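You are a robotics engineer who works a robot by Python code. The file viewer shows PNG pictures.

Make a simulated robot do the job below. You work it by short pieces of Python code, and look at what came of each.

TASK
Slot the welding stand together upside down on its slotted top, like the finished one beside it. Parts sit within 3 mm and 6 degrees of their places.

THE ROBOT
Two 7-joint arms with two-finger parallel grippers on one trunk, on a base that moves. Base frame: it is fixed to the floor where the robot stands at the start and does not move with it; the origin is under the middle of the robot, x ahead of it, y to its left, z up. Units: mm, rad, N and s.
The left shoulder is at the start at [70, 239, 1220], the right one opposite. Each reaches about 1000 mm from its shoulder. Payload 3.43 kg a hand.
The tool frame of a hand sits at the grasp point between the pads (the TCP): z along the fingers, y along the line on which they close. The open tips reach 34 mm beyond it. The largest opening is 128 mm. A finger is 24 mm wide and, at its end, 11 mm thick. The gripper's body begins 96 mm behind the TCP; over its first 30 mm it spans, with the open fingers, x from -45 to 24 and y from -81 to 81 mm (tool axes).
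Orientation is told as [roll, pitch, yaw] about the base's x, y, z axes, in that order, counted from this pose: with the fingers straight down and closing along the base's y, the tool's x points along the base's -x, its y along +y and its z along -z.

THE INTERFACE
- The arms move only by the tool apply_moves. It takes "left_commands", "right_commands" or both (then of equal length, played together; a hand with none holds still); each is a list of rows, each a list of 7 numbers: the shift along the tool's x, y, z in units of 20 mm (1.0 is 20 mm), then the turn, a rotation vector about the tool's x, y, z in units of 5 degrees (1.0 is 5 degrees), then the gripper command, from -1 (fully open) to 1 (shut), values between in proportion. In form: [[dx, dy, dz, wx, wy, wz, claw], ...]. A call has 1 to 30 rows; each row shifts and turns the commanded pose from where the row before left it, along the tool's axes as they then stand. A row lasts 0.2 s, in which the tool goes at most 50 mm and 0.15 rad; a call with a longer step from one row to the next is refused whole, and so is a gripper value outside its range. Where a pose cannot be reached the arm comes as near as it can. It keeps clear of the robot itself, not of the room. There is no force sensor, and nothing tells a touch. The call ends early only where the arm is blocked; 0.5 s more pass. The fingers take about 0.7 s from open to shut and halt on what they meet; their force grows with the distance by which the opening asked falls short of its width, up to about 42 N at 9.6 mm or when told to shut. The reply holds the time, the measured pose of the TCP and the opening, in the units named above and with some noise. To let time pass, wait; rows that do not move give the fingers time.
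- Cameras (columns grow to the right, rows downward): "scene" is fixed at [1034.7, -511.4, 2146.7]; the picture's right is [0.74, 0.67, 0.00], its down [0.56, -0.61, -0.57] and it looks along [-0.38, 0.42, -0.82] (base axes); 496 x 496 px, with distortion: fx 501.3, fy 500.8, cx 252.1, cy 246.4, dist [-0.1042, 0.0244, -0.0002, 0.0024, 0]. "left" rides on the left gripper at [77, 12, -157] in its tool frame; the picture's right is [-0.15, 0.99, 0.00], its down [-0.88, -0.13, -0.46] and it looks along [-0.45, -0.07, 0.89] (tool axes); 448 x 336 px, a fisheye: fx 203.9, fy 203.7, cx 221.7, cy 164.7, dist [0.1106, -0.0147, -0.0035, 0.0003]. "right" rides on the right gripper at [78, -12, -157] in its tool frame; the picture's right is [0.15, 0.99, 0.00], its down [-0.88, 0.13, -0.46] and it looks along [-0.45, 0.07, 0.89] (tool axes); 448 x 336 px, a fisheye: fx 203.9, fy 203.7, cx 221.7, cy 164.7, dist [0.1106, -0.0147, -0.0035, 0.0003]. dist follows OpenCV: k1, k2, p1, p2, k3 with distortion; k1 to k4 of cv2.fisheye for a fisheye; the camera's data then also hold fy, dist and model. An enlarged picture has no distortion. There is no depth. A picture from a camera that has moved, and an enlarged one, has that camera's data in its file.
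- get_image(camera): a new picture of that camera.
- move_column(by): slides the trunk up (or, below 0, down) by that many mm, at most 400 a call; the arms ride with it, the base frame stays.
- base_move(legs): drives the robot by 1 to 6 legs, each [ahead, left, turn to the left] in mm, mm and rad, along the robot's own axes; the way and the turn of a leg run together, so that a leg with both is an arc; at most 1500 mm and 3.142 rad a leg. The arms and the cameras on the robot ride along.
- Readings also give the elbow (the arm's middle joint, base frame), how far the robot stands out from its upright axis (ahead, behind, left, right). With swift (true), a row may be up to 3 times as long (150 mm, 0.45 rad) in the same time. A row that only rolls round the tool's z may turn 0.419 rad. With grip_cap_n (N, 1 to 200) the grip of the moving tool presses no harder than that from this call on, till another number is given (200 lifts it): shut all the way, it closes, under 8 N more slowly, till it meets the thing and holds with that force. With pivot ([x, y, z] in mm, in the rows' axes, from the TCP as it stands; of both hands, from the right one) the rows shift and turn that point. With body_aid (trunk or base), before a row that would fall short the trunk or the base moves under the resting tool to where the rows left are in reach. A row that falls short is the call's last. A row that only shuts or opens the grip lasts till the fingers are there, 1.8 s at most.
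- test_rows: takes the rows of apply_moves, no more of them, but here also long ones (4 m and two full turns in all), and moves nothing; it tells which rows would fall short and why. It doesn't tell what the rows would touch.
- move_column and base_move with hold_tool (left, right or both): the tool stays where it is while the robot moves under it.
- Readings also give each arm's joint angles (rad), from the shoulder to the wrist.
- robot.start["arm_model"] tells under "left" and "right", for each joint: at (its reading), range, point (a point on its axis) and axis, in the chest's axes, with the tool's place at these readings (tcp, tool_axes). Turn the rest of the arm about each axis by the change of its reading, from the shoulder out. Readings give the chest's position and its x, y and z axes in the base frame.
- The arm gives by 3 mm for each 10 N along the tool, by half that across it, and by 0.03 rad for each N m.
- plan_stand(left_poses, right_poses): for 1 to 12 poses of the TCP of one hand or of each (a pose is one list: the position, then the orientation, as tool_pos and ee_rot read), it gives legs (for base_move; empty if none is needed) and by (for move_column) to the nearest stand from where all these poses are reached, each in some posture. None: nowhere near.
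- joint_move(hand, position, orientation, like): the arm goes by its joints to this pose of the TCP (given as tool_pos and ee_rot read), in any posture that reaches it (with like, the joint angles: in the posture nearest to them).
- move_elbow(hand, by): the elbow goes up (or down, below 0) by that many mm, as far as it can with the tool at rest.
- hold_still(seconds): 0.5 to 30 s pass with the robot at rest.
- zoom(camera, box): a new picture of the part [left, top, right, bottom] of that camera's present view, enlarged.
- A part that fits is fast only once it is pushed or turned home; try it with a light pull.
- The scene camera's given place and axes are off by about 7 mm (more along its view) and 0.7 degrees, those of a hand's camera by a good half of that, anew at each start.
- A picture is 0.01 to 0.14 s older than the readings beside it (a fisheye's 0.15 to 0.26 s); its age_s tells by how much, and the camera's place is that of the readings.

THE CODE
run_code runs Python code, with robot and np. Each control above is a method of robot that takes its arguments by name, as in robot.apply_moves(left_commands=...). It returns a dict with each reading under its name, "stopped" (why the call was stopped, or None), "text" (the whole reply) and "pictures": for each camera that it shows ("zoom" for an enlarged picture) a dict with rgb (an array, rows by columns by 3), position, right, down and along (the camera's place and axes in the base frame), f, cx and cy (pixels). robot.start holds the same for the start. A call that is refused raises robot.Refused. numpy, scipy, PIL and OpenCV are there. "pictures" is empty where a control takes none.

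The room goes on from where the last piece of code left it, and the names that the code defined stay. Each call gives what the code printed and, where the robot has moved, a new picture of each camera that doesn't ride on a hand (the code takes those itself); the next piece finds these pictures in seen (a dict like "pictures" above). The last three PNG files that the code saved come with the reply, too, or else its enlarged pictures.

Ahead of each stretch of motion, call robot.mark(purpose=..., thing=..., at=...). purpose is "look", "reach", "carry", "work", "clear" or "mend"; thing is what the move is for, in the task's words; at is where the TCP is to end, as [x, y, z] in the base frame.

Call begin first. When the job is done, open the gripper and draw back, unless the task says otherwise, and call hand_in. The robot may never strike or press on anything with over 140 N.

Request:
begin()

```text
The code runs in /workdir/runs/start0.
time_s: 0.0
left_tool_pos: [447.0, 559.6, 1110.1]
left_ee_rot: [-0.001, -0.001, 0.001]
left_width: 128.0
left_joint angles: [-0.115, 1.855, 0.206, 1.888, 1.864, -1.56, 0.363]
left_elbow: [115.9, 647.0, 1345.2]
right_tool_pos: [504.2, -366.6, 1153.2]
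right_ee_rot: [0.0, 0.0, -0.002]
right_width: 128.2
right_joint angles: [1.763, 1.089, -1.328, 1.983, -1.314, 1.906, -2.192]
right_elbow: [293.1, -600.0, 1272.9]
trunk travel left (down, up): [-700.0, 240.0]
robot x, y, heading: [0.7, -1.0, 0.005]
stands out: [559.0, 299.0, 728.0, 682.0]
chest position: [3.5, 0.2, 1220.0]
chest axes: [[1.0, 0.0, -0.0028], [0.0, 1.0, -0.0005], [0.0028, 0.0005, 1.0]]
at 0 s; pictures: scene
```

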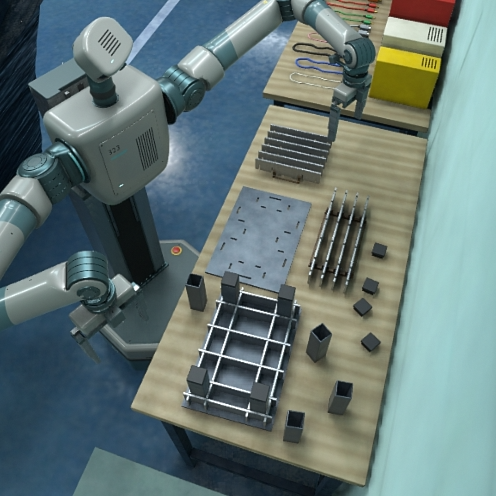

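```python
import pprint
s=robot.start
print(s.keys())
for k,v in s.items():
    if k not in('pictures','text'): print(k, v)
print({k:(v if k!='rgb' else v.shape) for k,v in s['pictures']['scene'].items()})
from PIL import Image
def save(p,name,scale=1):
    im=Image.fromarray(p['rgb'] if isinstance(p,dict) else p)
    if scale!=1: im=im.resize((int(im.width*scale),int(im.height*scale)),Image.LANCZOS)
    im.save(name)
z1=robot.zoom(camera='scene',box=[170,260,330,440])
print(z1['text'])
z1=z1['pictures']['zoom']
print({k:(v if k!='rgb' else v.shape) for k,v in z1.items()})
z2=robot.zoom(camera='scene',box=[190,170,330,310])['pictures']['zoom']
z3=robot.zoom(camera='scene',box=[240,110,400,300])['pictures']['zoom']
save(z1,'a.png',2);save(z2,'b.png',2);save(z3,'c.png',2)
```

```text
dict_keys(['stopped', 'text', 'time_s', 'left_tool_pos', 'left_ee_rot', 'left_width', 'left_joint angles', 'left_elbow', 'right_tool_pos', 'right_ee_rot', 'right_width', 'right_joint angles', 'right_elbow', 'trunk travel left (down, up)', 'robot x, y, heading', 'stands out', 'chest position', 'chest axes', 'pictures', 'arm_model'])
stopped None
time_s 0.0
left_tool_pos [447.0, 559.6, 1110.1]
left_ee_rot [-0.001, -0.001, 0.001]
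left_width 128.0
left_joint angles [-0.115, 1.855, 0.206, 1.888, 1.864, -1.56, 0.363]
left_elbow [115.9, 647.0, 1345.2]
right_tool_pos [504.2, -366.6, 1153.2]
right_ee_rot [0.0, 0.0, -0.002]
right_width 128.2
right_joint angles [1.763, 1.089, -1.328, 1.983, -1.314, 1.906, -2.192]
right_elbow [293.1, -600.0, 1272.9]
trunk travel left (down, up) [-700.0, 240.0]
robot x, y, heading [0.7, -1.0, 0.005]
stands out [559.0, 299.0, 728.0, 682.0]
chest position [3.5, 0.2, 1220.0]
chest axes [[1.0, 0.0, -0.0028], [0.0, 1.0, -0.0005], [0.0028, 0.0005, 1.0]]
arm_model {'left': {'at': [-0.11519, 1.85511, 0.20525, 1.88862, 1.86436, -1.55963, 0.36285], 'range': [[-1.15192, 2.96706], [-0.40143, 2.56563], [-2.56563, 2.56563], [0.03491, 2.51327], [-2.86234, 2.86234], [-2.00713, 2.00713], [-3.00197, 3.00197]], 'point': [[66.5, 162.7, 0.6], [66.5, 238.8, 0.7], [70.6, 362.2, 36.5], [112.5, 648.1, 123.0], [224.3, 639.1, 131.8], [438.4, 558.1, 130.2], [438.6, 558.1, 75.2]], 'axis': [[0.0, -1.0, -0.0005], [0.9937, 0.0001, -0.1122], [-0.0315, -0.9597, -0.2792], [0.0971, 0.2751, -0.9565], [-0.9351, 0.3542, 0.007], [-0.3542, -0.9351, -0.0024], [-0.0049, -0.0008, 1.0]], 'slides': [False, False, False, False, False, False, False], 'tcp': [439.5, 558.2, -105.8], 'tool_axes': [[-1.0, -0.0008, -0.0049], [-0.0008, 1.0, 0.0008], [0.0049, 0.0008, -1.0]]}, 'right': {'at': [1.76208, 1.08874, -1.32785, 1.98252, -1.31406, 1.90677, -2.19213], 'range': [[-1.15192, 2.96706], [-0.40143, 2.56563], [-2.56563, 2.56563], [0.03491, 2.51327], [-2.86234, 2.86234], [-2.00713, 2.00713], [-3.00197, 3.00197]], 'point': [[66.5, -163.9, 0.5], [66.5, -240.0, 0.4], [125.0, -353.9, 11.9], [287.4, -605.0, 51.7], [370.5, -543.0, 95.5], [496.2, -367.5, 171.7], [496.4, -367.5, 116.7]], 'axis': [[0.0, -1.0, -0.0005], [0.193, 0.0005, -0.9812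], [0.4548, -0.8861, 0.089], [-0.3965, -0.112, 0.9112], [0.5488, 0.7668, 0.333], [-0.8125, 0.5829, -0.0033], [0.0048, 0.001, -1.0]], 'slides': [False, False, False, False, False, False, False], 'tcp': [497.3, -367.3, -64.3], 'tool_axes': [[-1.0, 0.0011, -0.0048], [0.0011, 1.0, 0.001], [0.0048, 0.001, -1.0]]}}
{'position': array([1034.7, -511.4, 2146.7]), 'right': array([0.738 , 0.6748, 0.    ]), 'down': array([ 0.5559, -0.608 , -0.5669]), 'along': array([-0.3825,  0.4184, -0.8238]), 'f': 501.3, 'cx': 252.1, 'cy': 246.4, 'fy': 500.8, 'dist': array([-0.1042,  0.0244, -0.0002,  0.0024,  0.    ]), 'model': 'radial', 'age_s': 0.047, 'rgb': (496, 496, 3)}
2.70 times; it has an f, cx and cy of its own
{'position': array([1034.7, -511.4, 2146.7]), 'right': array([0.738 , 0.6748, 0.    ]), 'down': array([ 0.5559, -0.608 , -0.5669]), 'along': array([-0.3825,  0.4184, -0.8238]), 'f': 1351.4, 'cx': 254.5, 'cy': -36.8, 'age_s': 0.047, 'rgb': (496, 496, 3)}
at 0 s; pictures: a.png, b.png, c.png
```

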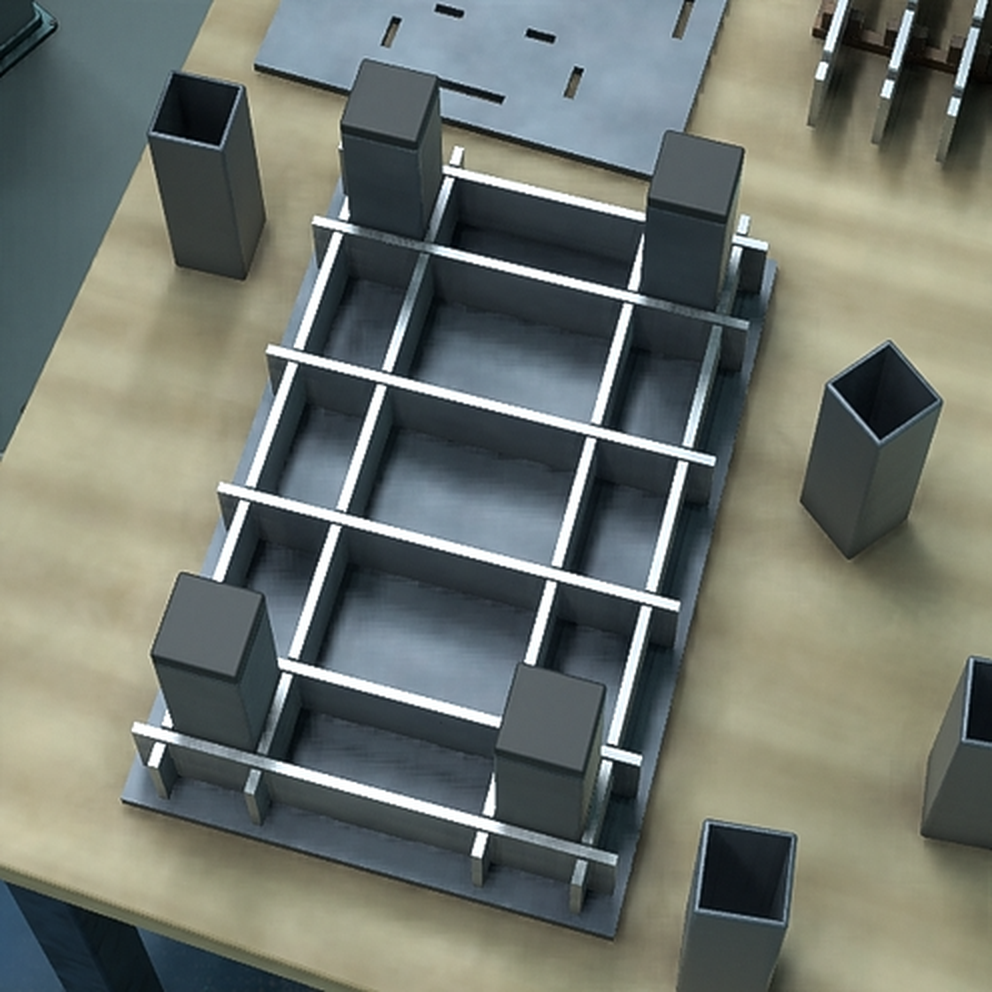

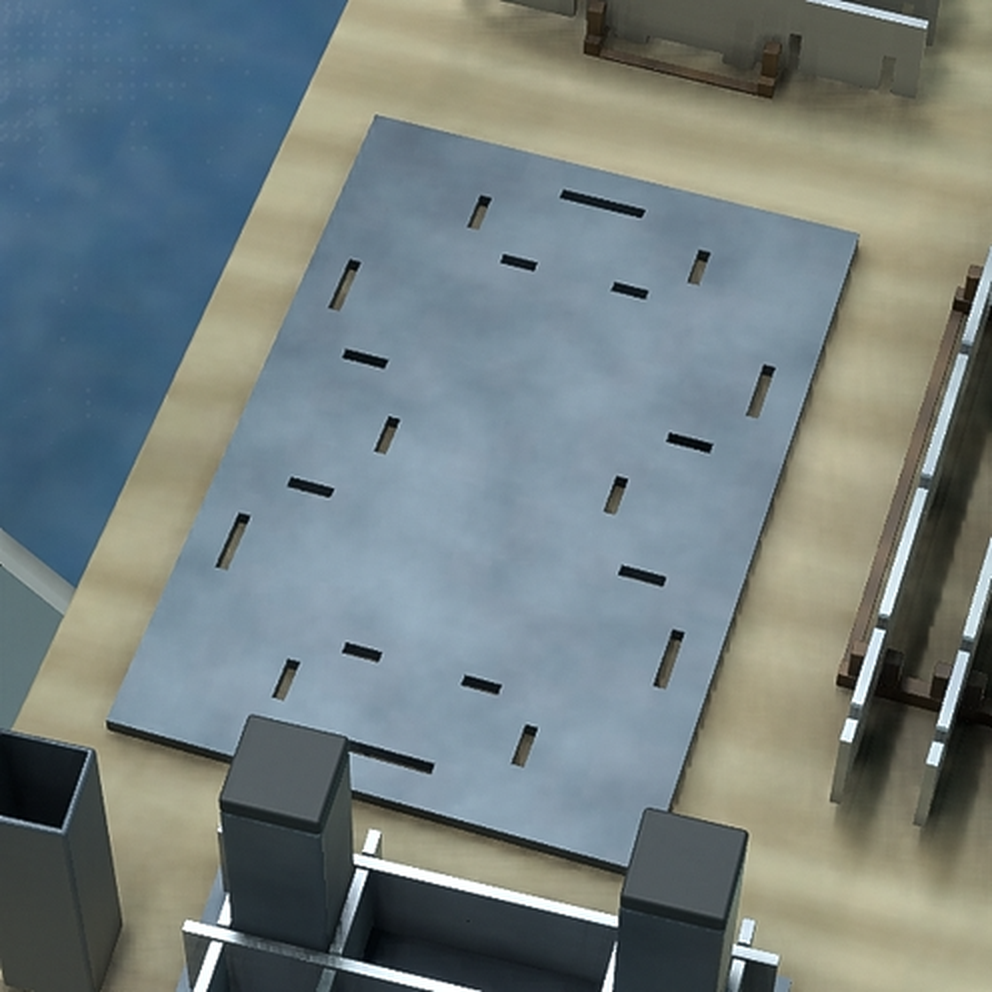

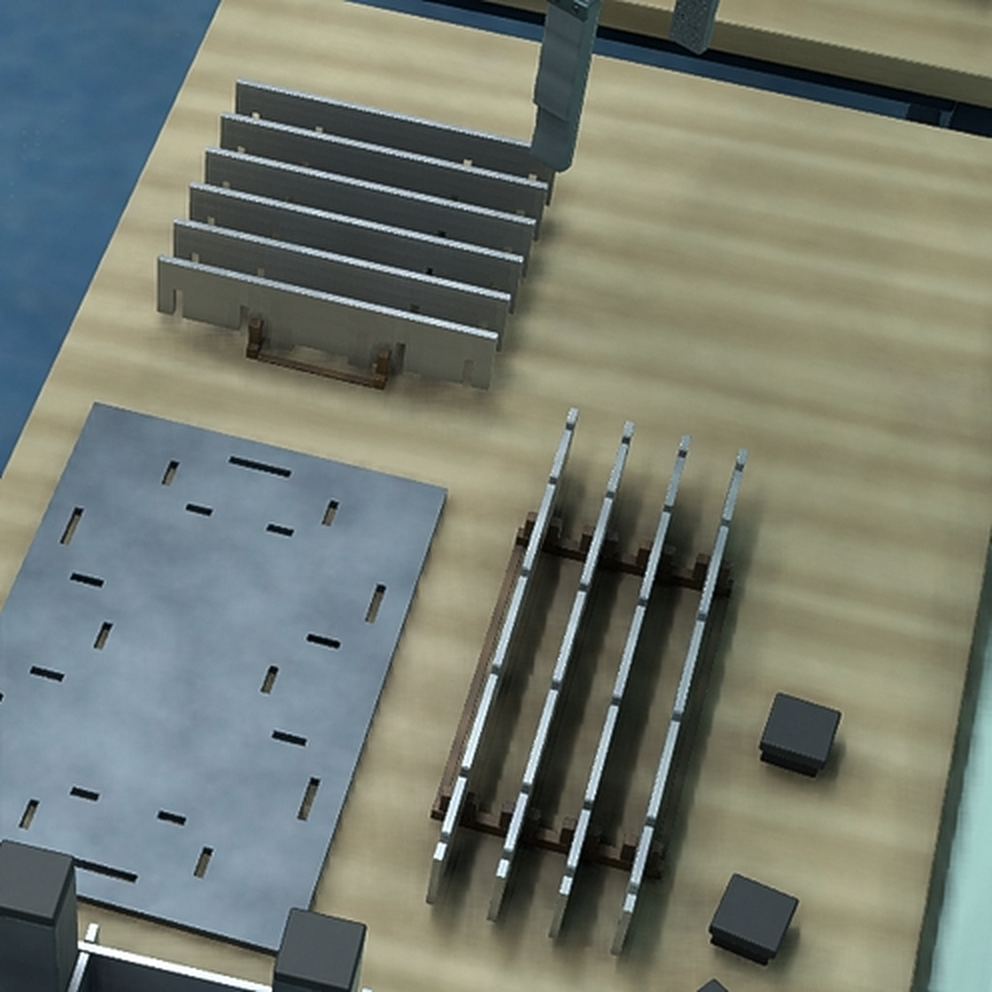

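```python
z1=robot.zoom(camera='scene',box=[250,115,335,200])['pictures']['zoom']
l=robot.get_image(camera='left'); r=robot.get_image(camera='right')
print(l['text'])
L0=l['pictures']['left'];R0=r['pictures']['right']
print({k:(v if k!='rgb' else v.shape) for k,v in L0.items()})
save(z1,'a.png',2);save(L0,'b.png',2);save(R0,'c.png',2)
```

```text
taken
{'position': array([ 366.7,  573.2, 1267.1]), 'right': array([ 0.1443,  0.9895, -0.0021]), 'down': array([ 0.8812, -0.1275,  0.4552]), 'along': array([ 0.4501, -0.0675, -0.8904]), 'f': 203.9, 'cx': 221.7, 'cy': 164.7, 'fy': 203.7, 'dist': array([ 0.1106, -0.0147, -0.0035,  0.0003]), 'model': 'fisheye', 'age_s': 0.239, 'rgb': (336, 448, 3)}
at 0 s; pictures: a.png, b.png, c.png
```

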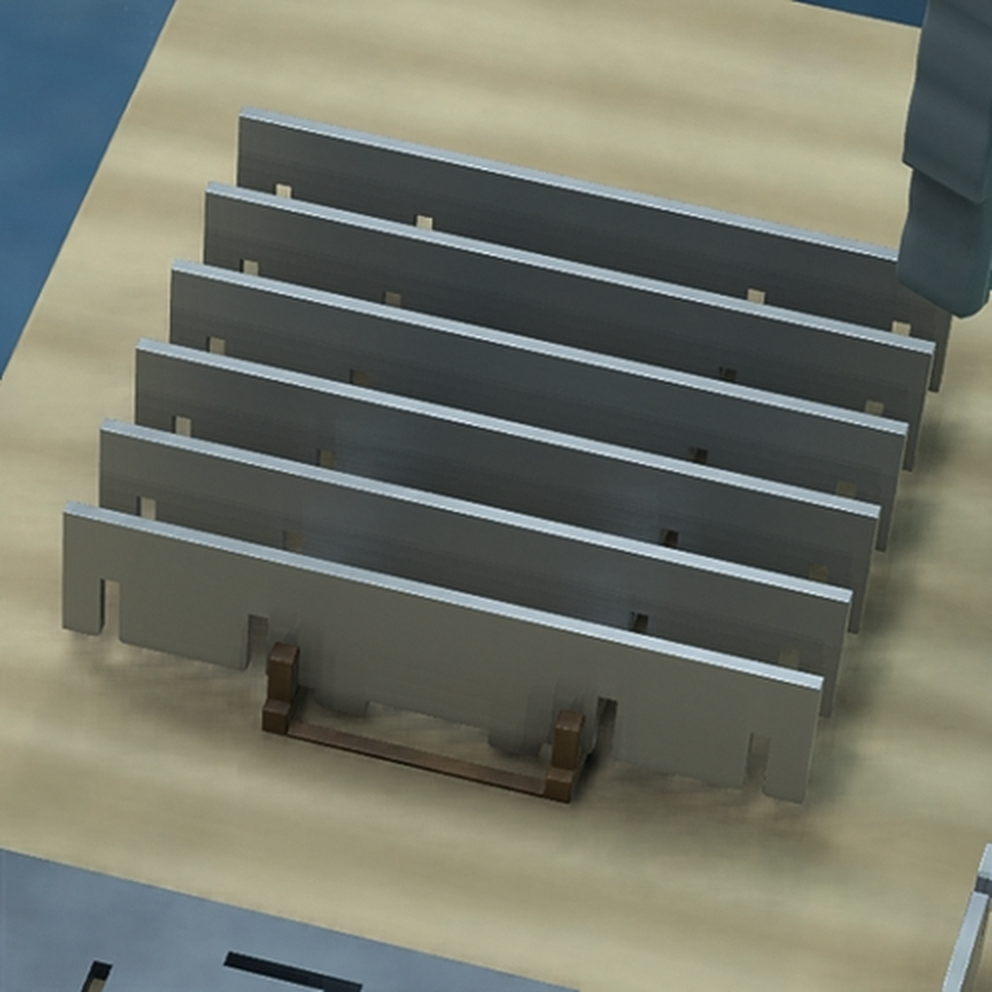

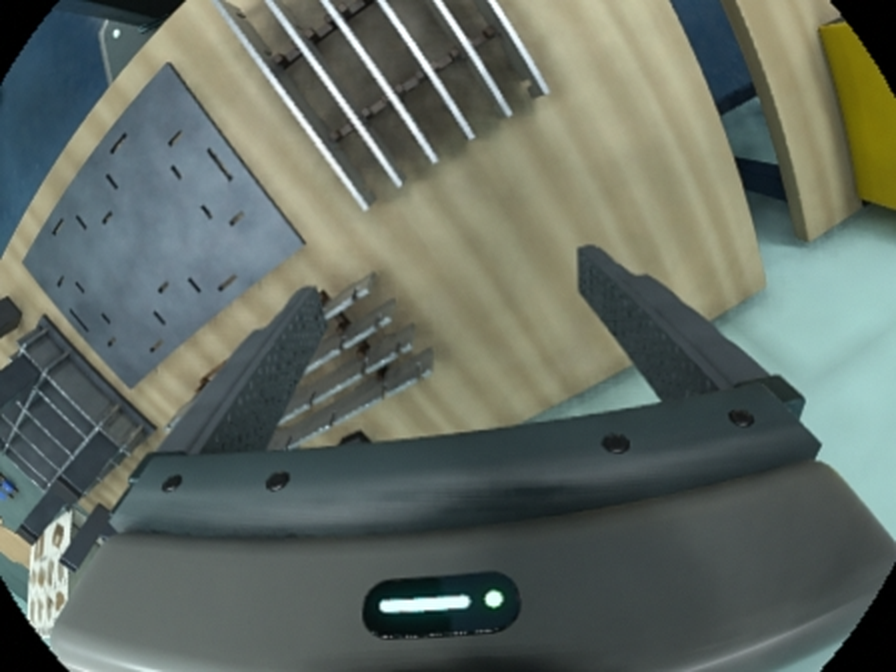

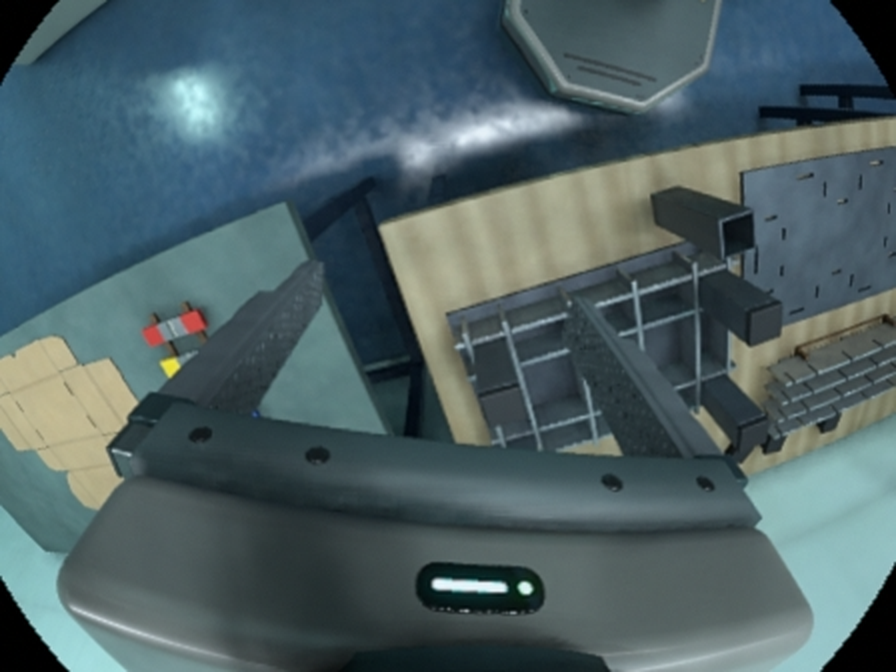

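```python
import cv2, json, pickle
from scipy.spatial.transform import Rotation as Rot
from scipy.optimize import least_squares
np.set_printoptions(precision=2,suppress=True,linewidth=160)
def camR(p):
    R=np.array([p['right'],p['down'],p['along']],float).T
    u,_,vt=np.linalg.svd(R); return u@vt
def ray_cam(p,uv):
    uv=np.atleast_2d(np.array(uv,float))
    K=np.array([[p['f'],0,p['cx']],[0,p.get('fy',p['f']),p['cy']],[0,0,1]])
    m=p.get('model')
    if m=='fisheye':
        n=cv2.fisheye.undistortPoints(uv.reshape(-1,1,2),K,np.array(p['dist'],float)).reshape(-1,2)
    elif m=='radial':
        n=cv2.undistortPointsIter(uv.reshape(-1,1,2),K,np.array(p['dist'],float),None,None,(cv2.TERM_CRITERIA_COUNT,50,0)).reshape(-1,2)
    else:
        n=(uv-[p['cx'],p['cy']])/p['f']
    d=np.c_[n,np.ones(len(n))]; return d/np.linalg.norm(d,axis=1)[:,None]
def ray(p,uv): return ray_cam(p,uv)@camR(p).T
def onz(p,uv,z):
    d=ray(p,uv); o=np.array(p['position'],float)
    return o+d*((z-o[2])/d[:,2])[:,None]
def proj(p,X):
    X=np.atleast_2d(np.array(X,float)); c=(X-np.array(p['position']))@camR(p)
    m=p.get('model'); fy=p.get('fy',p['f'])
    if m=='fisheye':
        r=np.hypot(c[:,0],c[:,1]); th=np.arctan2(r,c[:,2]); k=p['dist']
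        td=th*(1+k[0]*th**2+k[1]*th**4+k[2]*th**6+k[3]*th**8); s=td/np.maximum(r,1e-9)
        return np.c_[p['f']*c[:,0]*s+p['cx'],fy*c[:,1]*s+p['cy']]
    x=c[:,0]/c[:,2];y=c[:,1]/c[:,2]
    if m=='radial':
        k1,k2,p1,p2,k3=p['dist'];r2=x*x+y*y;g=1+k1*r2+k2*r2**2+k3*r2**3
        x,y=x*g+2*p1*x*y+p2*(r2+2*x*x), y*g+p1*(r2+2*y*y)+2*p2*x*y
    return np.c_[p['f']*x+p['cx'],fy*y+p['cy']]
def tri(obs):
    A=np.zeros((3,3));b=np.zeros(3);L=[]
    for p,uv in obs:
        d=ray(p,uv)[0];o=np.array(p['position']);M=np.eye(3)-np.outer(d,d);A+=M;b+=M@o;L.append((M,o))
    X=np.linalg.solve(A,b); return X,[np.linalg.norm(M@(X-o)) for M,o in L]
def zoom(cam,box): return robot.zoom(camera=cam,box=[int(b) for b in box])['pictures']['zoom']
S0=robot.start['pictures']['scene']
zl=zoom('left',[5,25,165,200]); zr=zoom('right',[360,60,448,170])
zs=zoom('scene',[190,170,330,310])
for z in (zl,zr): print({k:(v if k!='rgb' else v.shape) for k,v in z.items()})
save(zl,'a.png',2);save(zr,'b.png',2)
print(tri([(zs,[859/2,234/2]),(L0,[305/2,243/2])]))
print(tri([(zs,[376/2,115/2]),(L0,[169/2,63/2])]))
print(tri([(zs,[107/2,722/2]),(L0,[23/2,261/2]),(R0,[742/2,172/2])]))
```

```text
{'position': array([ 366.7,  573.2, 1267.1]), 'right': array([ 0.14,  0.99, -0.  ]), 'down': array([ 0.88, -0.13,  0.46]), 'along': array([ 0.45, -0.07, -0.89]), 'f': 187.6, 'cx': 402.1, 'cy': 402.1, 'age_s': 0.239, 'rgb': (448, 448, 3)}
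{'position': array([ 426.7, -376.6, 1310.4]), 'right': array([-0.15,  0.99,  0.  ]), 'down': array([0.88, 0.13, 0.45]), 'along': array([ 0.45,  0.07, -0.89]), 'f': 429.5, 'cx': -326.6, 'cy': 395.0, 'age_s': 0.194, 'rgb': (448, 448, 3)}
(array([456.31, 410.86, 848.62]), [np.float64(3.233263827524531), np.float64(3.233263827524456)])
(array([237.37, 310.32, 852.4 ]), [np.float64(3.5546613209648505), np.float64(3.5546613209648013)])
(array([389.68, -19.64, 856.37]), [np.float64(3.7634732472201873), np.float64(5.000324495273479), np.float64(2.9725035584903066)])
at 0 s; pictures: a.png, b.png
```

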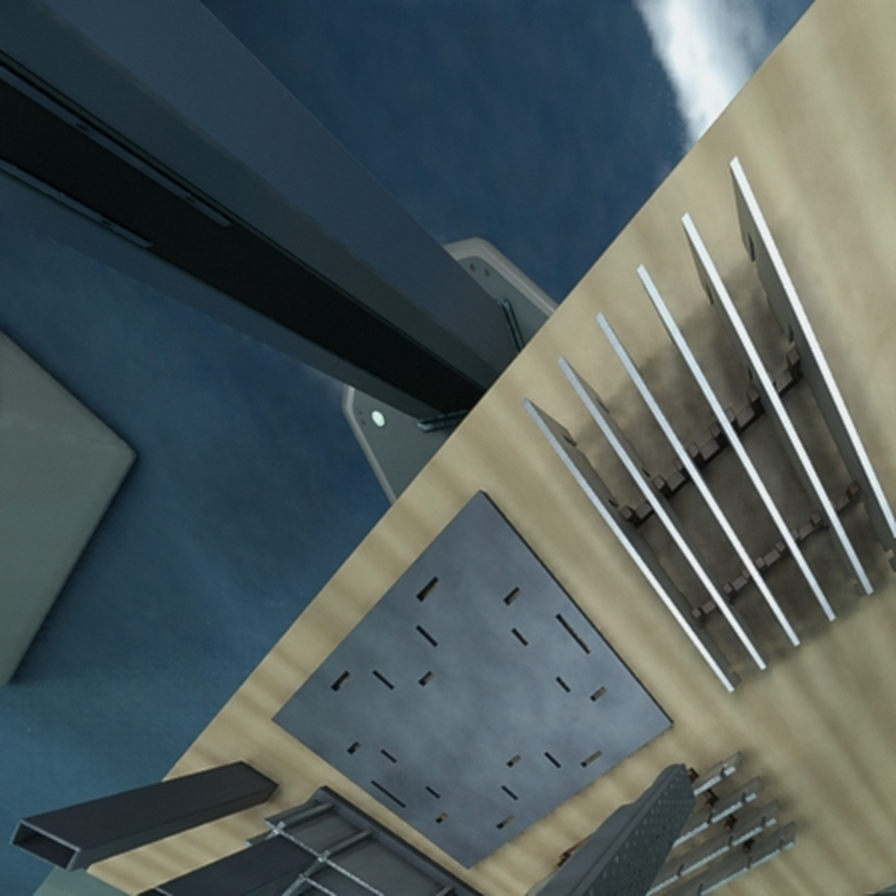

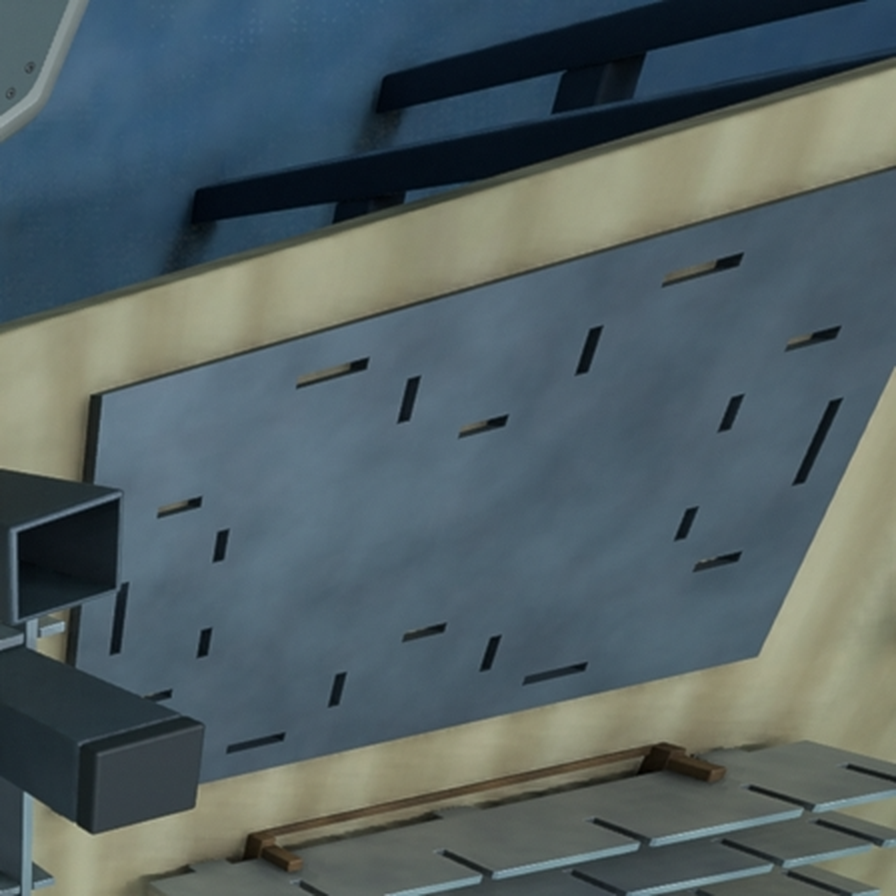

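```python
a=zoom('right',[375,150,448,225]); b=zoom('scene',[300,180,383,300]); c=zoom('scene',[315,235,398,360])
save(a,'a.png',2);save(b,'b.png',2);save(c,'c.png',2)
zA,zB,zC=a,b,c
```

```text
at 0 s; pictures: a.png, b.png, c.png
```

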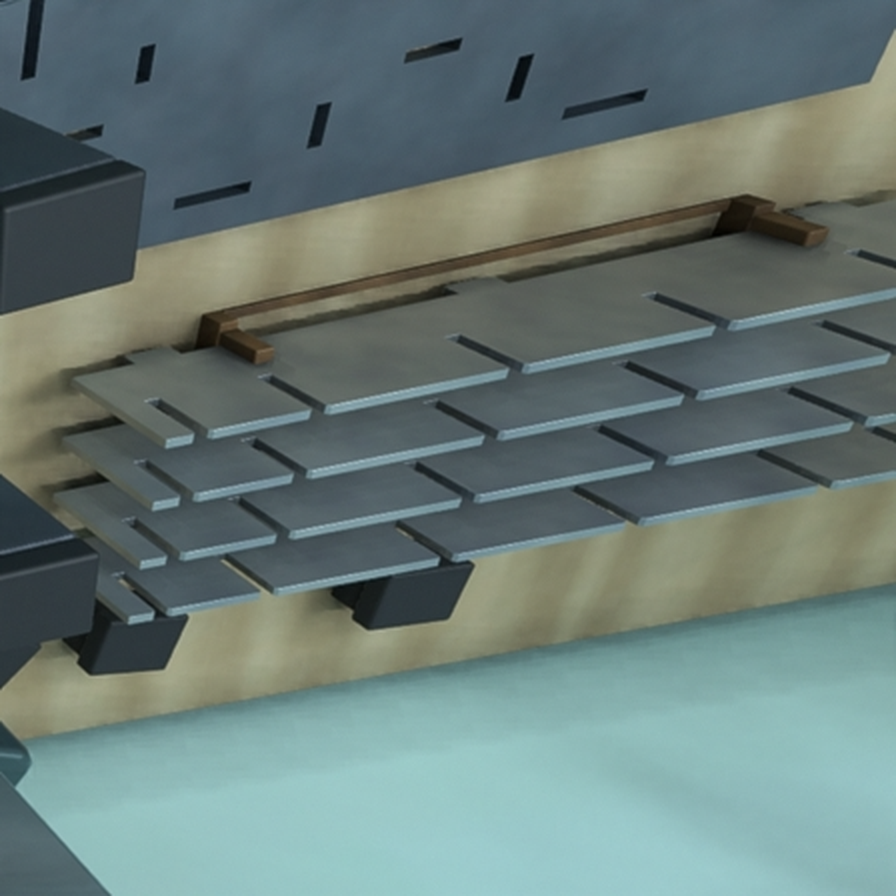

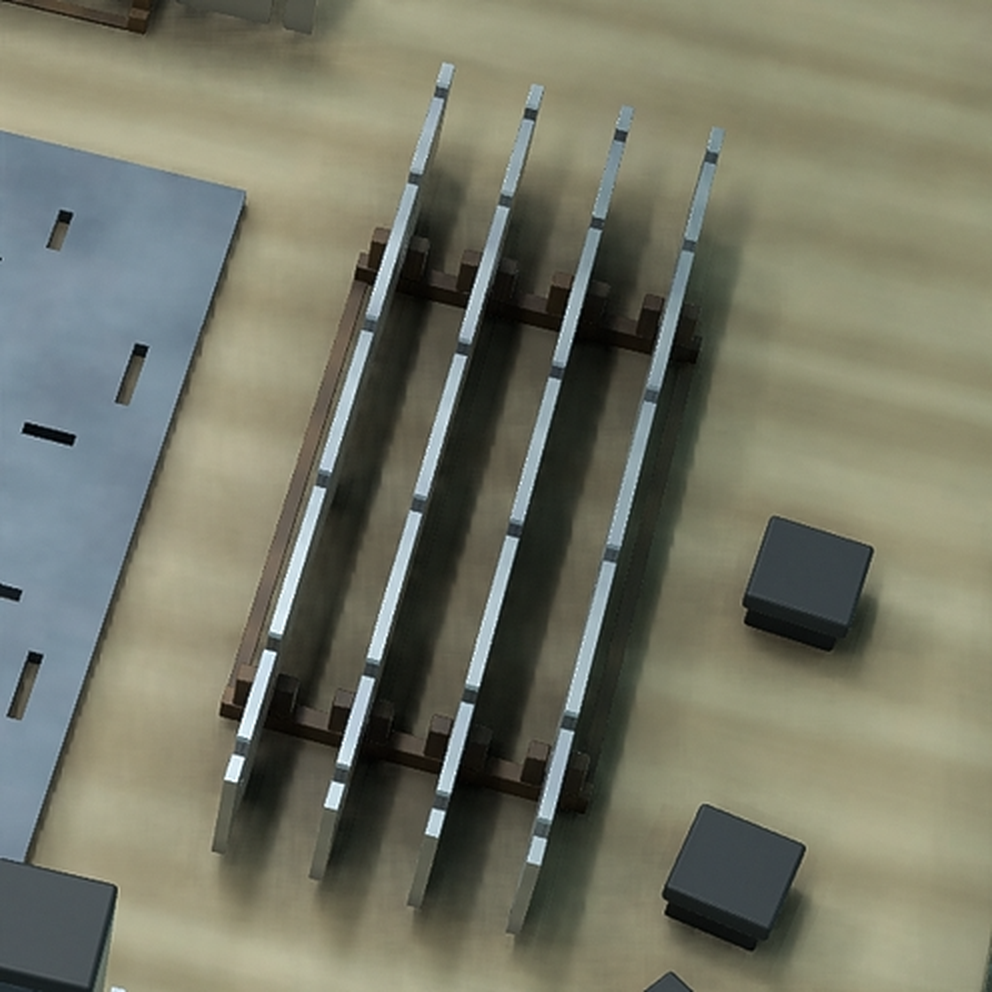

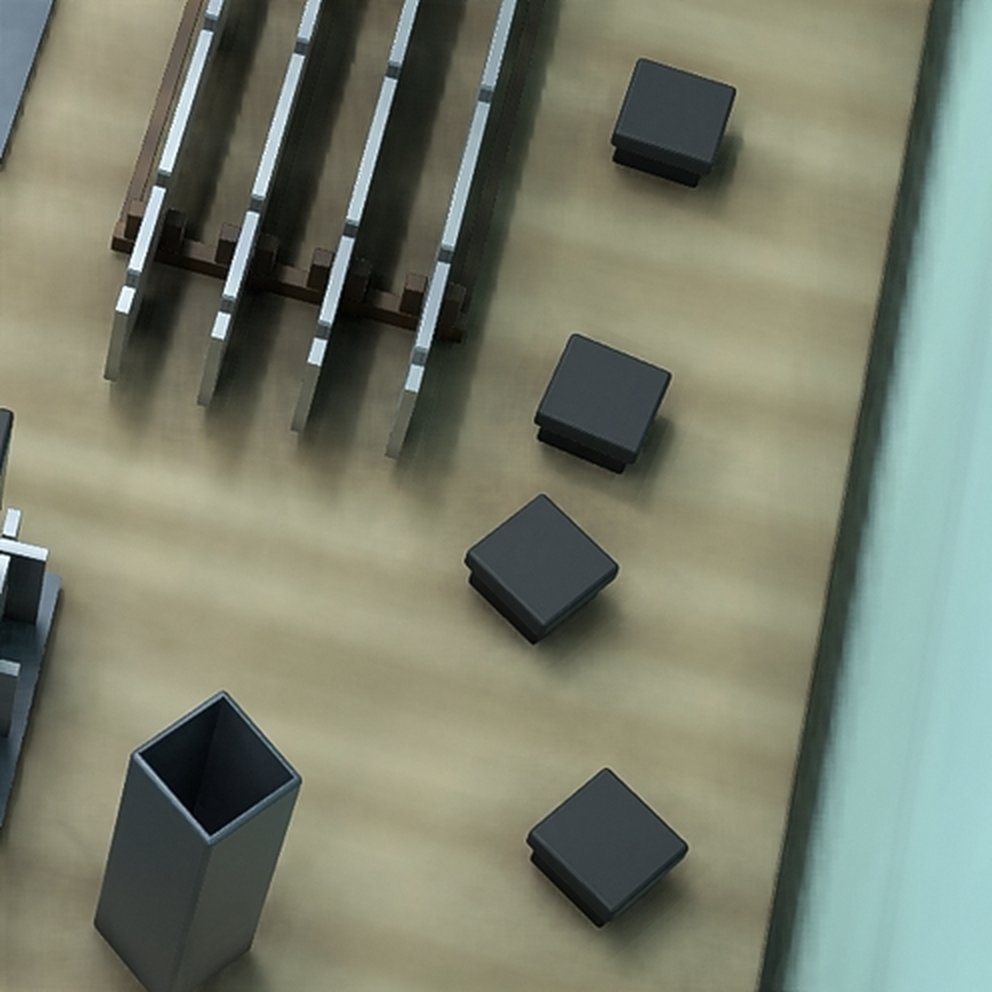

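```python
a=zoom('scene',[175,350,258,433]); b=zoom('scene',[230,355,313,445]); c=zoom('left',[115,0,275,110])
save(a,'a.png',2);save(b,'b.png',2);save(c,'c.png',2)
zD,zE,zF=a,b,c
```

```text
at 0 s; pictures: a.png, b.png, c.png
```

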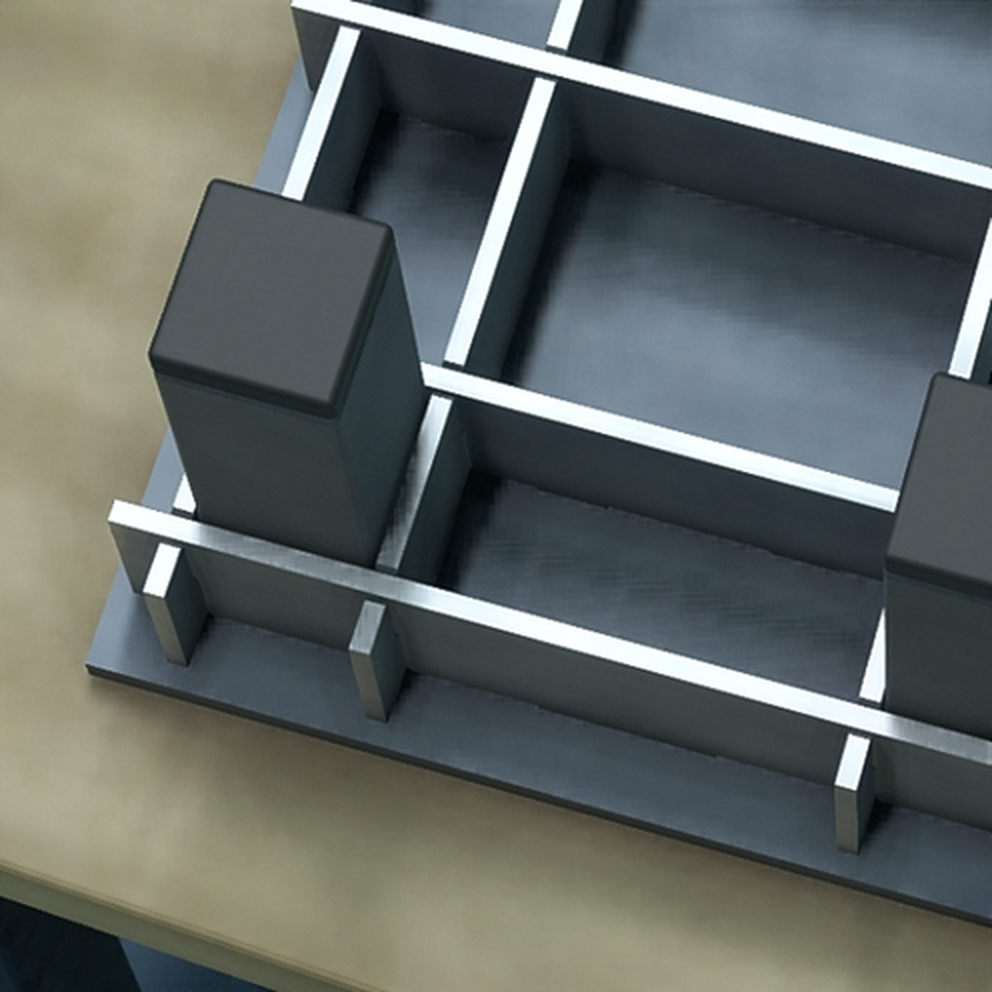

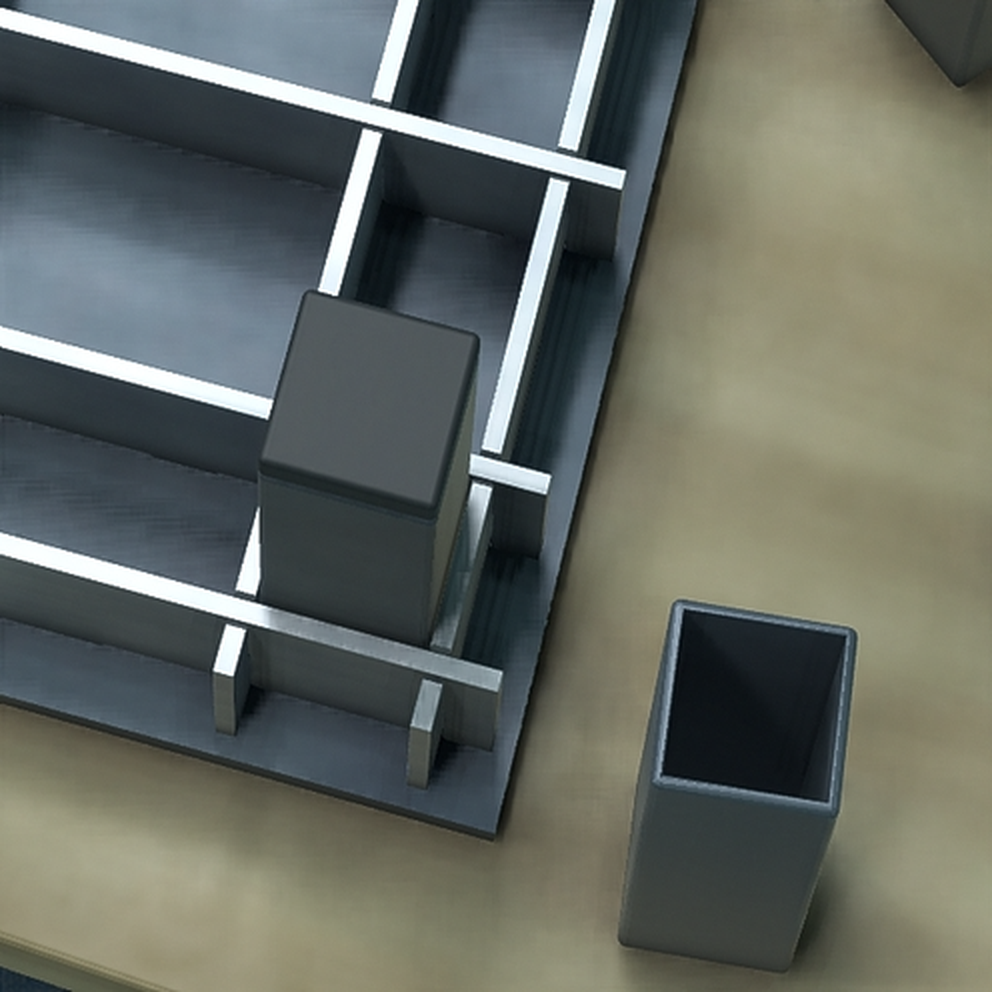

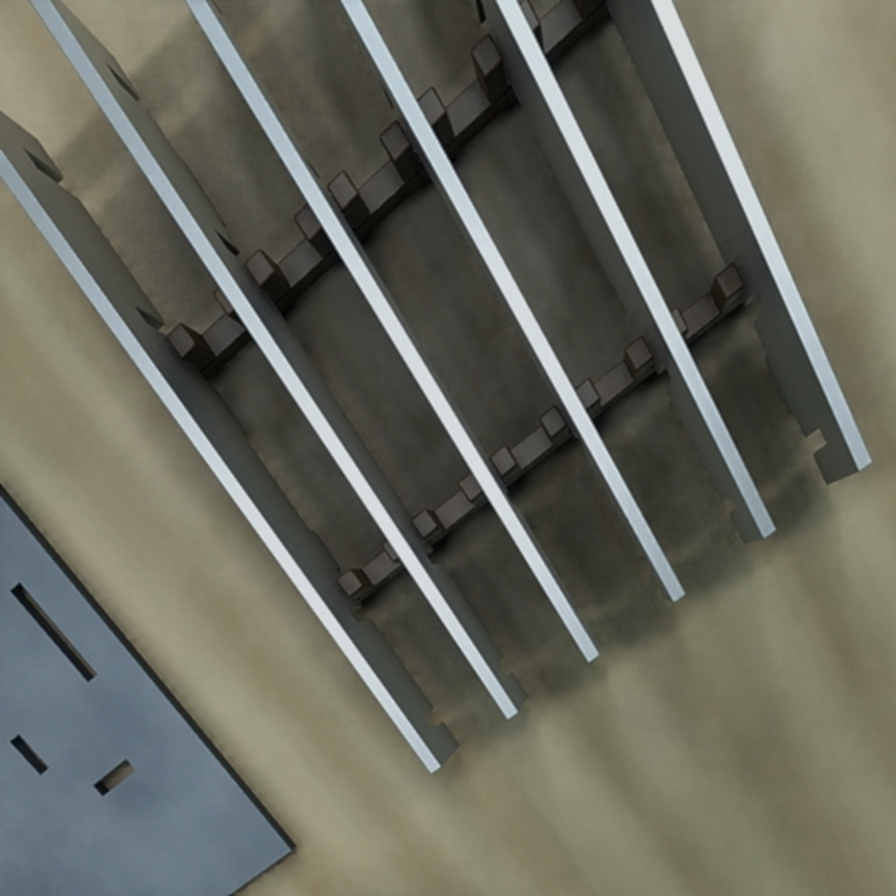

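```python
np.set_printoptions(precision=4,suppress=True,linewidth=180)
for i in range(4):
    r=robot.hold_still(seconds=0.5)
    p=robot.get_image(camera='left')['pictures']['left']
    q=robot.get_image(camera='right')['pictures']['right']
    print(r['time_s'],r['left_tool_pos'],r['left_ee_rot'],r['right_tool_pos'],r['right_ee_rot'],r['left_joint angles'])
    print('   ',p['position'],p['right'],p['along'],q['position'],q['right'],q['along'])
print(r['text'])
print([m for m in dir(robot) if not m.startswith('_')])
```

```text
0.5 [446.1, 559.4, 1110.3] [-0.001, 0.0, 0.001] [505.1, -366.6, 1152.3] [0.0, 0.0, -0.002] [-0.115, 1.855, 0.204, 1.887, 1.866, -1.56, 0.361]
    [ 368.   571.3 1265.8] [ 0.1458  0.9893 -0.0001] [ 0.449  -0.0663 -0.8911] [ 428.  -377.6 1310.9] [-0.1449  0.9895  0.0001] [ 0.4496  0.066  -0.8907]
1.0 [446.2, 559.6, 1110.0] [-0.001, 0.0, 0.001] [505.0, -366.6, 1152.3] [0.0, 0.0, -0.002] [-0.117, 1.857, 0.206, 1.888, 1.866, -1.559, 0.363]
    [ 367.1  571.7 1266.4] [ 0.1465  0.9892 -0.0016] [ 0.4497 -0.068  -0.8906] [ 428.  -377.6 1310.9] [-0.1451  0.9895  0.    ] [ 0.4496  0.066  -0.8908]
1.5 [446.2, 559.6, 1109.9] [-0.001, 0.0, 0.001] [505.0, -366.7, 1152.2] [0.0, 0.0, -0.002] [-0.117, 1.857, 0.206, 1.888, 1.866, -1.559, 0.363]
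    [ 367.1  571.7 1266.4] [ 0.1465  0.9892 -0.0015] [ 0.4496 -0.0679 -0.8906] [ 428.  -377.6 1310.8] [-0.145   0.9895  0.    ] [ 0.4495  0.0659 -0.8908]
2.0 [446.2, 559.6, 1110.0] [-0.001, 0.0, 0.001] [505.0, -366.7, 1152.2] [0.0, 0.0, -0.002] [-0.117, 1.857, 0.206, 1.888, 1.866, -1.559, 0.363]
    [ 367.1  571.7 1266.4] [ 0.1465  0.9892 -0.0015] [ 0.4496 -0.068  -0.8906] [ 428.  -377.6 1310.8] [-0.145   0.9895  0.    ] [ 0.4495  0.0659 -0.8908]
time_s: 2.0
left_tool_pos: [446.2, 559.6, 1110.0]
left_ee_rot: [-0.001, 0.0, 0.001]
left_width: 128.0
left_joint angles: [-0.117, 1.857, 0.206, 1.888, 1.866, -1.559, 0.363]
left_elbow: [117.9, 649.3, 1341.6]
right_tool_pos: [505.0, -366.7, 1152.2]
right_ee_rot: [0.0, 0.0, -0.002]
right_width: 128.2
right_joint angles: [1.763, 1.087, -1.328, 1.979, -1.314, 1.908, -2.194]
right_elbow: [288.7, -601.9, 1271.3]
trunk travel left (down, up): [-700.0, 240.0]
robot x, y, heading: [0.7, -1.0, 0.005]
stands out: [560.0, 299.0, 728.0, 682.0]
chest position: [3.5, 0.2, 1220.0]
chest axes: [[1.0, 0.0, -0.0028], [0.0, 1.0, -0.0005], [0.0028, 0.0005, 1.0]]
['Refused', 'start']
at 2 s; pictures: scene
```

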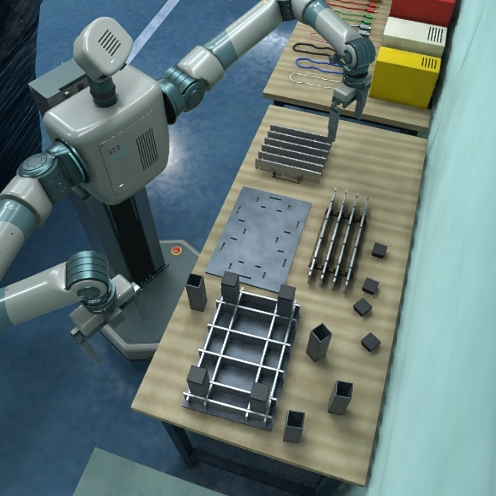

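```python
np.set_printoptions(precision=2,suppress=True,linewidth=180)
from scipy.ndimage import map_coordinates, gaussian_filter
def Rz(a): c,s=np.cos(a),np.sin(a); return np.array([[c,-s,0],[s,c,0],[0,0,1]])
def rectify(p,O,eu,ev,ur,vr,res=0.4):
    us=np.arange(ur[0],ur[1],res);vs=np.arange(vr[1],vr[0],-res)
    U,V=np.meshgrid(us,vs); X=np.array(O)+U[...,None]*np.array(eu)+V[...,None]*np.array(ev)
    uv=proj(p,X.reshape(-1,3)).astype(np.float32).reshape(U.shape+(2,))
    return cv2.remap(p['rgb'],uv[...,0],uv[...,1],cv2.INTER_CUBIC)
def grid(im,ur,vr,res,step=20,col=(255,255,0)):
    im=im.copy()
    for u in np.arange(np.ceil(ur[0]/step)*step,ur[1],step):
        x=int(round((u-ur[0])/res)); cv2.line(im,(x,0),(x,8),col,1); cv2.putText(im,'%d'%u,(x-12,20),0,0.35,col,1)
    for v in np.arange(np.ceil(vr[0]/step)*step,vr[1],step):
        y=int(round((vr[1]-v)/res)); cv2.line(im,(0,y),(8,y),col,1); cv2.putText(im,'%d'%v,(10,y+4),0,0.35,col,1)
    return im
P=onz(zs,np.array([[376,115],[859,234],[107,722]])/2-0.25,852)
print(P,np.linalg.norm(P[1]-P[0]),np.linalg.norm(P[2]-P[0]))
a1=np.arctan2(*(P[1]-P[0])[[1,0]]);a2=np.arctan2(*(P[0]-P[2])[[1,0]])-np.pi/2;print(np.degrees([a1,a2]))
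C0=(P[1]+P[2])/2;A0=(a1+a2)/2;print(C0)
R=Rz(A0)
im=rectify(zs,C0,R[:,0],R[:,1],(-140,140),(-200,200),0.4)
save(grid(im,(-140,140),(-200,200),0.4),'a.png')
```

```text
[[240.79 310.44 852.  ]
 [460.26 410.13 852.  ]
 [391.11 -19.92 852.  ]] 241.05133772306715 362.94607858885297
[24.43 24.47]
[425.68 195.11 852.  ]
at 2 s; pictures: a.png
```

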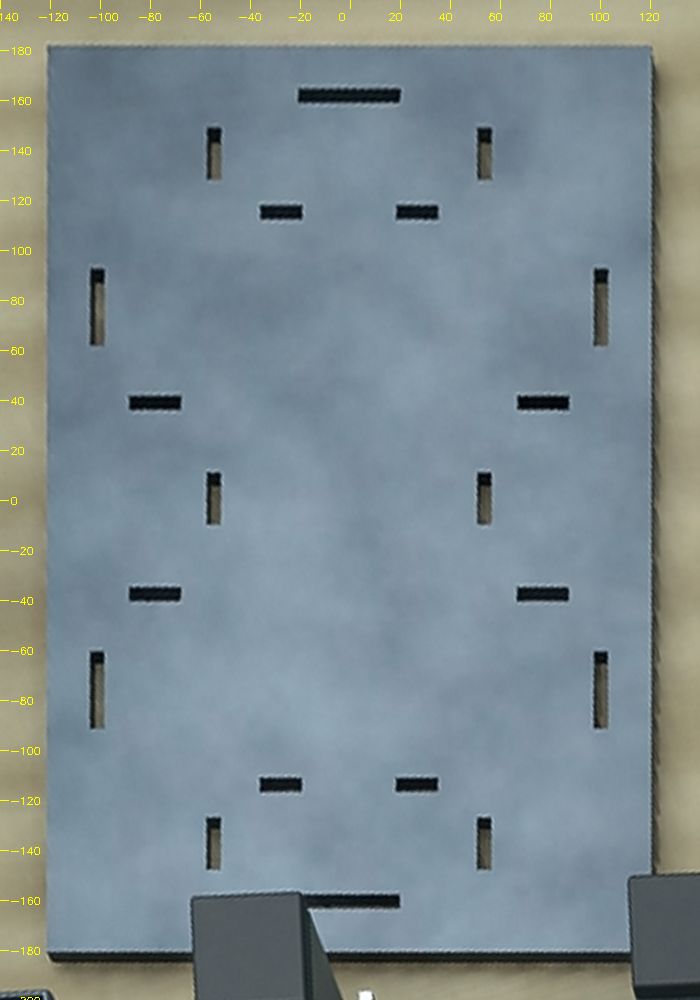

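```python
def gray(p):
    if 'g' not in p:
        p['g']=p['rgb'].astype(np.float32)@np.array([.3,.45,.25],np.float32)
    return p['g']
def withpose(p,pos,R):
    q=dict(p); gray(p); q['g']=p['g']; q['position']=np.array(pos);q['right'],q['down'],q['along']=R[:,0],R[:,1],R[:,2]; return q
def corr(p,c):
    R=camR(p); return withpose(p,np.array(p['position'])+R@np.array(c[:3]),R@Rot.from_rotvec(np.array(c[3:6])*1e-3).as_matrix())
def samp(segs,step=4.,margin=1.):
    # segs (n,2,3) -> index, t
    I=[];T=[]
    for i,(a,b) in enumerate(segs):
        L=np.linalg.norm(b-a); n=max(1,int((L-2*margin)/step))
        m=min(margin/L,.4); t=m+(1-2*m)*(np.arange(n)+.5)/n
        I+= [i]*n; T+=list(t)
    return np.array(I),np.array(T)
def pts(segs,I,T): return segs[I,0]*(1-T[:,None])+segs[I,1]*T[:,None]
def measure(p,segs,I,T,w=4,pol=None,minG=3.,sig=0.9,tl=1.5):
    g=gray(p);X=pts(segs,I,T);d=segs[I,1]-segs[I,0];d/=np.linalg.norm(d,axis=1)[:,None]
    uv=proj(p,X);t=proj(p,X+0.5*d)-uv;t/=np.linalg.norm(t,axis=1)[:,None];n=np.c_[-t[:,1],t[:,0]]
    s=np.arange(-w-3,w+3.01,.25);ts=np.linspace(-tl,tl,5)
    Q=uv[:,None,None,:]+s[None,:,None,None]*n[:,None,None,:]+ts[None,None,:,None]*t[:,None,None,:]
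    prof=map_coordinates(g,[Q[...,1],Q[...,0]],order=1,mode='nearest').mean(2)
    from scipy.ndimage import gaussian_filter1d
    G=gaussian_filter1d(prof,sig*4,axis=1,order=1)*4
    if pol is None: A=np.abs(G)
    else:
        pl=np.asarray(pol)[I][:,None]; A=np.where(pl==0,np.abs(G),G*pl)
    A2=A.copy();A2[:,np.abs(s)>w]=-1
    k=A2.argmax(1);r=np.arange(len(k));y0,y1,y2=A[r,k-1],A[r,k],A[r,k+1]
    off=s[k]+.25*np.clip(.5*(y0-y2)/np.minimum(y0-2*y1+y2,-1e-6),-1,1)
    H,W=g.shape
    front=((X-p['position'])@np.array(p['along']))>20
    ok=(y1>minG)&(y1>=y0)&(y1>=y2)&(uv[:,0]>w+2)&(uv[:,0]<W-w-3)&(uv[:,1]>w+2)&(uv[:,1]<H-w-3)&front
    return uv+off[:,None]*n,n,ok,y1
def draw(p,segs,scale=2,col=(255,0,0),im=None,marks=None):
    if im is None: im=np.array(Image.fromarray(p['rgb']).resize((p['rgb'].shape[1]*scale,p['rgb'].shape[0]*scale),Image.BICUBIC))
    for a,b in segs:
        X=a+np.linspace(0,1,8)[:,None]*(b-a)
        if (((X-p['position'])@np.array(p['along']))<10).any(): continue
        uv=(proj(p,X)+.5)*scale-.5
        if np.abs(uv).max()>2e4: continue
        cv2.polylines(im,[np.round(uv*16).astype(np.int32)],False,col,1,cv2.LINE_AA,4)
    if marks is not None:
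        for m in marks: cv2.circle(im,tuple(np.round(((m+.5)*scale-.5)*16).astype(int)),20,(0,255,0),-1,cv2.LINE_AA,4)
    return im
def rect(cu,cv,hu,hv,z=0):
    c=np.array([[cu-hu,cv-hv,z],[cu+hu,cv-hv,z],[cu+hu,cv+hv,z],[cu-hu,cv+hv,z]],float)
    return [[c[i],c[(i+1)%4]] for i in range(4)]
G0=dict(a=120,b=180,ui=54,uo=100,v1=38,v2=114,v3=160,w=2.9,ti=137,li=10.4,to=76,lo=15.4,c1=77,l1=10.4,c2=27,l2=8.4,l3=20.4)
def plate_segs(g,outer=True):
    S=[]
    for s in(-1,1):
        for v in(-g['ti'],0,g['ti']): S+=rect(s*g['ui'],v,g['w'],g['li'])
        for t in(-1,1):
            S+=rect(s*g['uo'],t*g['to'],g['w'],g['lo'])
            S+=rect(t*g['c1'],s*g['v1'],g['l1'],g['w'])
            S+=rect(t*g['c2'],s*g['v2'],g['l2'],g['w'])
        S+=rect(0,s*g['v3'],g['l3'],g['w'])
    if outer: S+=rect(0,0,g['a'],g['b'])
    return np.array(S)
def xf(S,pos,R): return S@R.T+np.array(pos)
def zoomat(cam,p0,X,half=None,mag=6):
    uv=proj(p0,X); c=(uv.min(0)+uv.max(0))/2
    W=p0['rgb'].shape[1];H=p0['rgb'].shape[0]
    h=max((uv.max(0)-uv.min(0)).max()/2,W/mag/2) if half is None else half
    b=[c[0]-h,c[1]-h,c[0]+h,c[1]+h]
    b=[max(0,b[0]),max(0,b[1]),min(W,b[2]),min(H,b[3])]
    return zoom(cam,np.round(b))
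def img(cam): return robot.get_image(camera=cam)['pictures'][cam]
L0=img('left');R0=img('right');S0=img('scene')
Cp=np.array([425,195,853.]);Ap=np.radians(24.45)
def W(u,v,z=0): return Cp+Rz(Ap)@np.array([u,v,z],float)
tiles={}
for cam,p0 in(('scene',S0),('left',L0),('right',R0)):
    tiles[cam]=[zoomat(cam,p0,[W(u+du,v+dv) for du in(-65,65) for dv in(-95,95)]) for u in(-60,60) for v in(-90,90)]
    print(cam,[t['f'] for t in tiles[cam]])
SP=xf(plate_segs(G0),Cp,Rz(Ap))
for cam,n in zip(tiles,'abc'):
    ims=[draw(t,SP,1) for t in tiles[cam]]
    save(np.vstack([np.hstack(ims[:2]),np.hstack(ims[2:])]),n+'.png')
```

```text
scene [2988.6, 2985.5, 2985.5, 2982.4]
left [534.6, 482.9, 768.8, 724.6]
right [568.6, 608.7, 641.2, 695.7]
at 2 s; pictures: a.png, b.png, c.png
```

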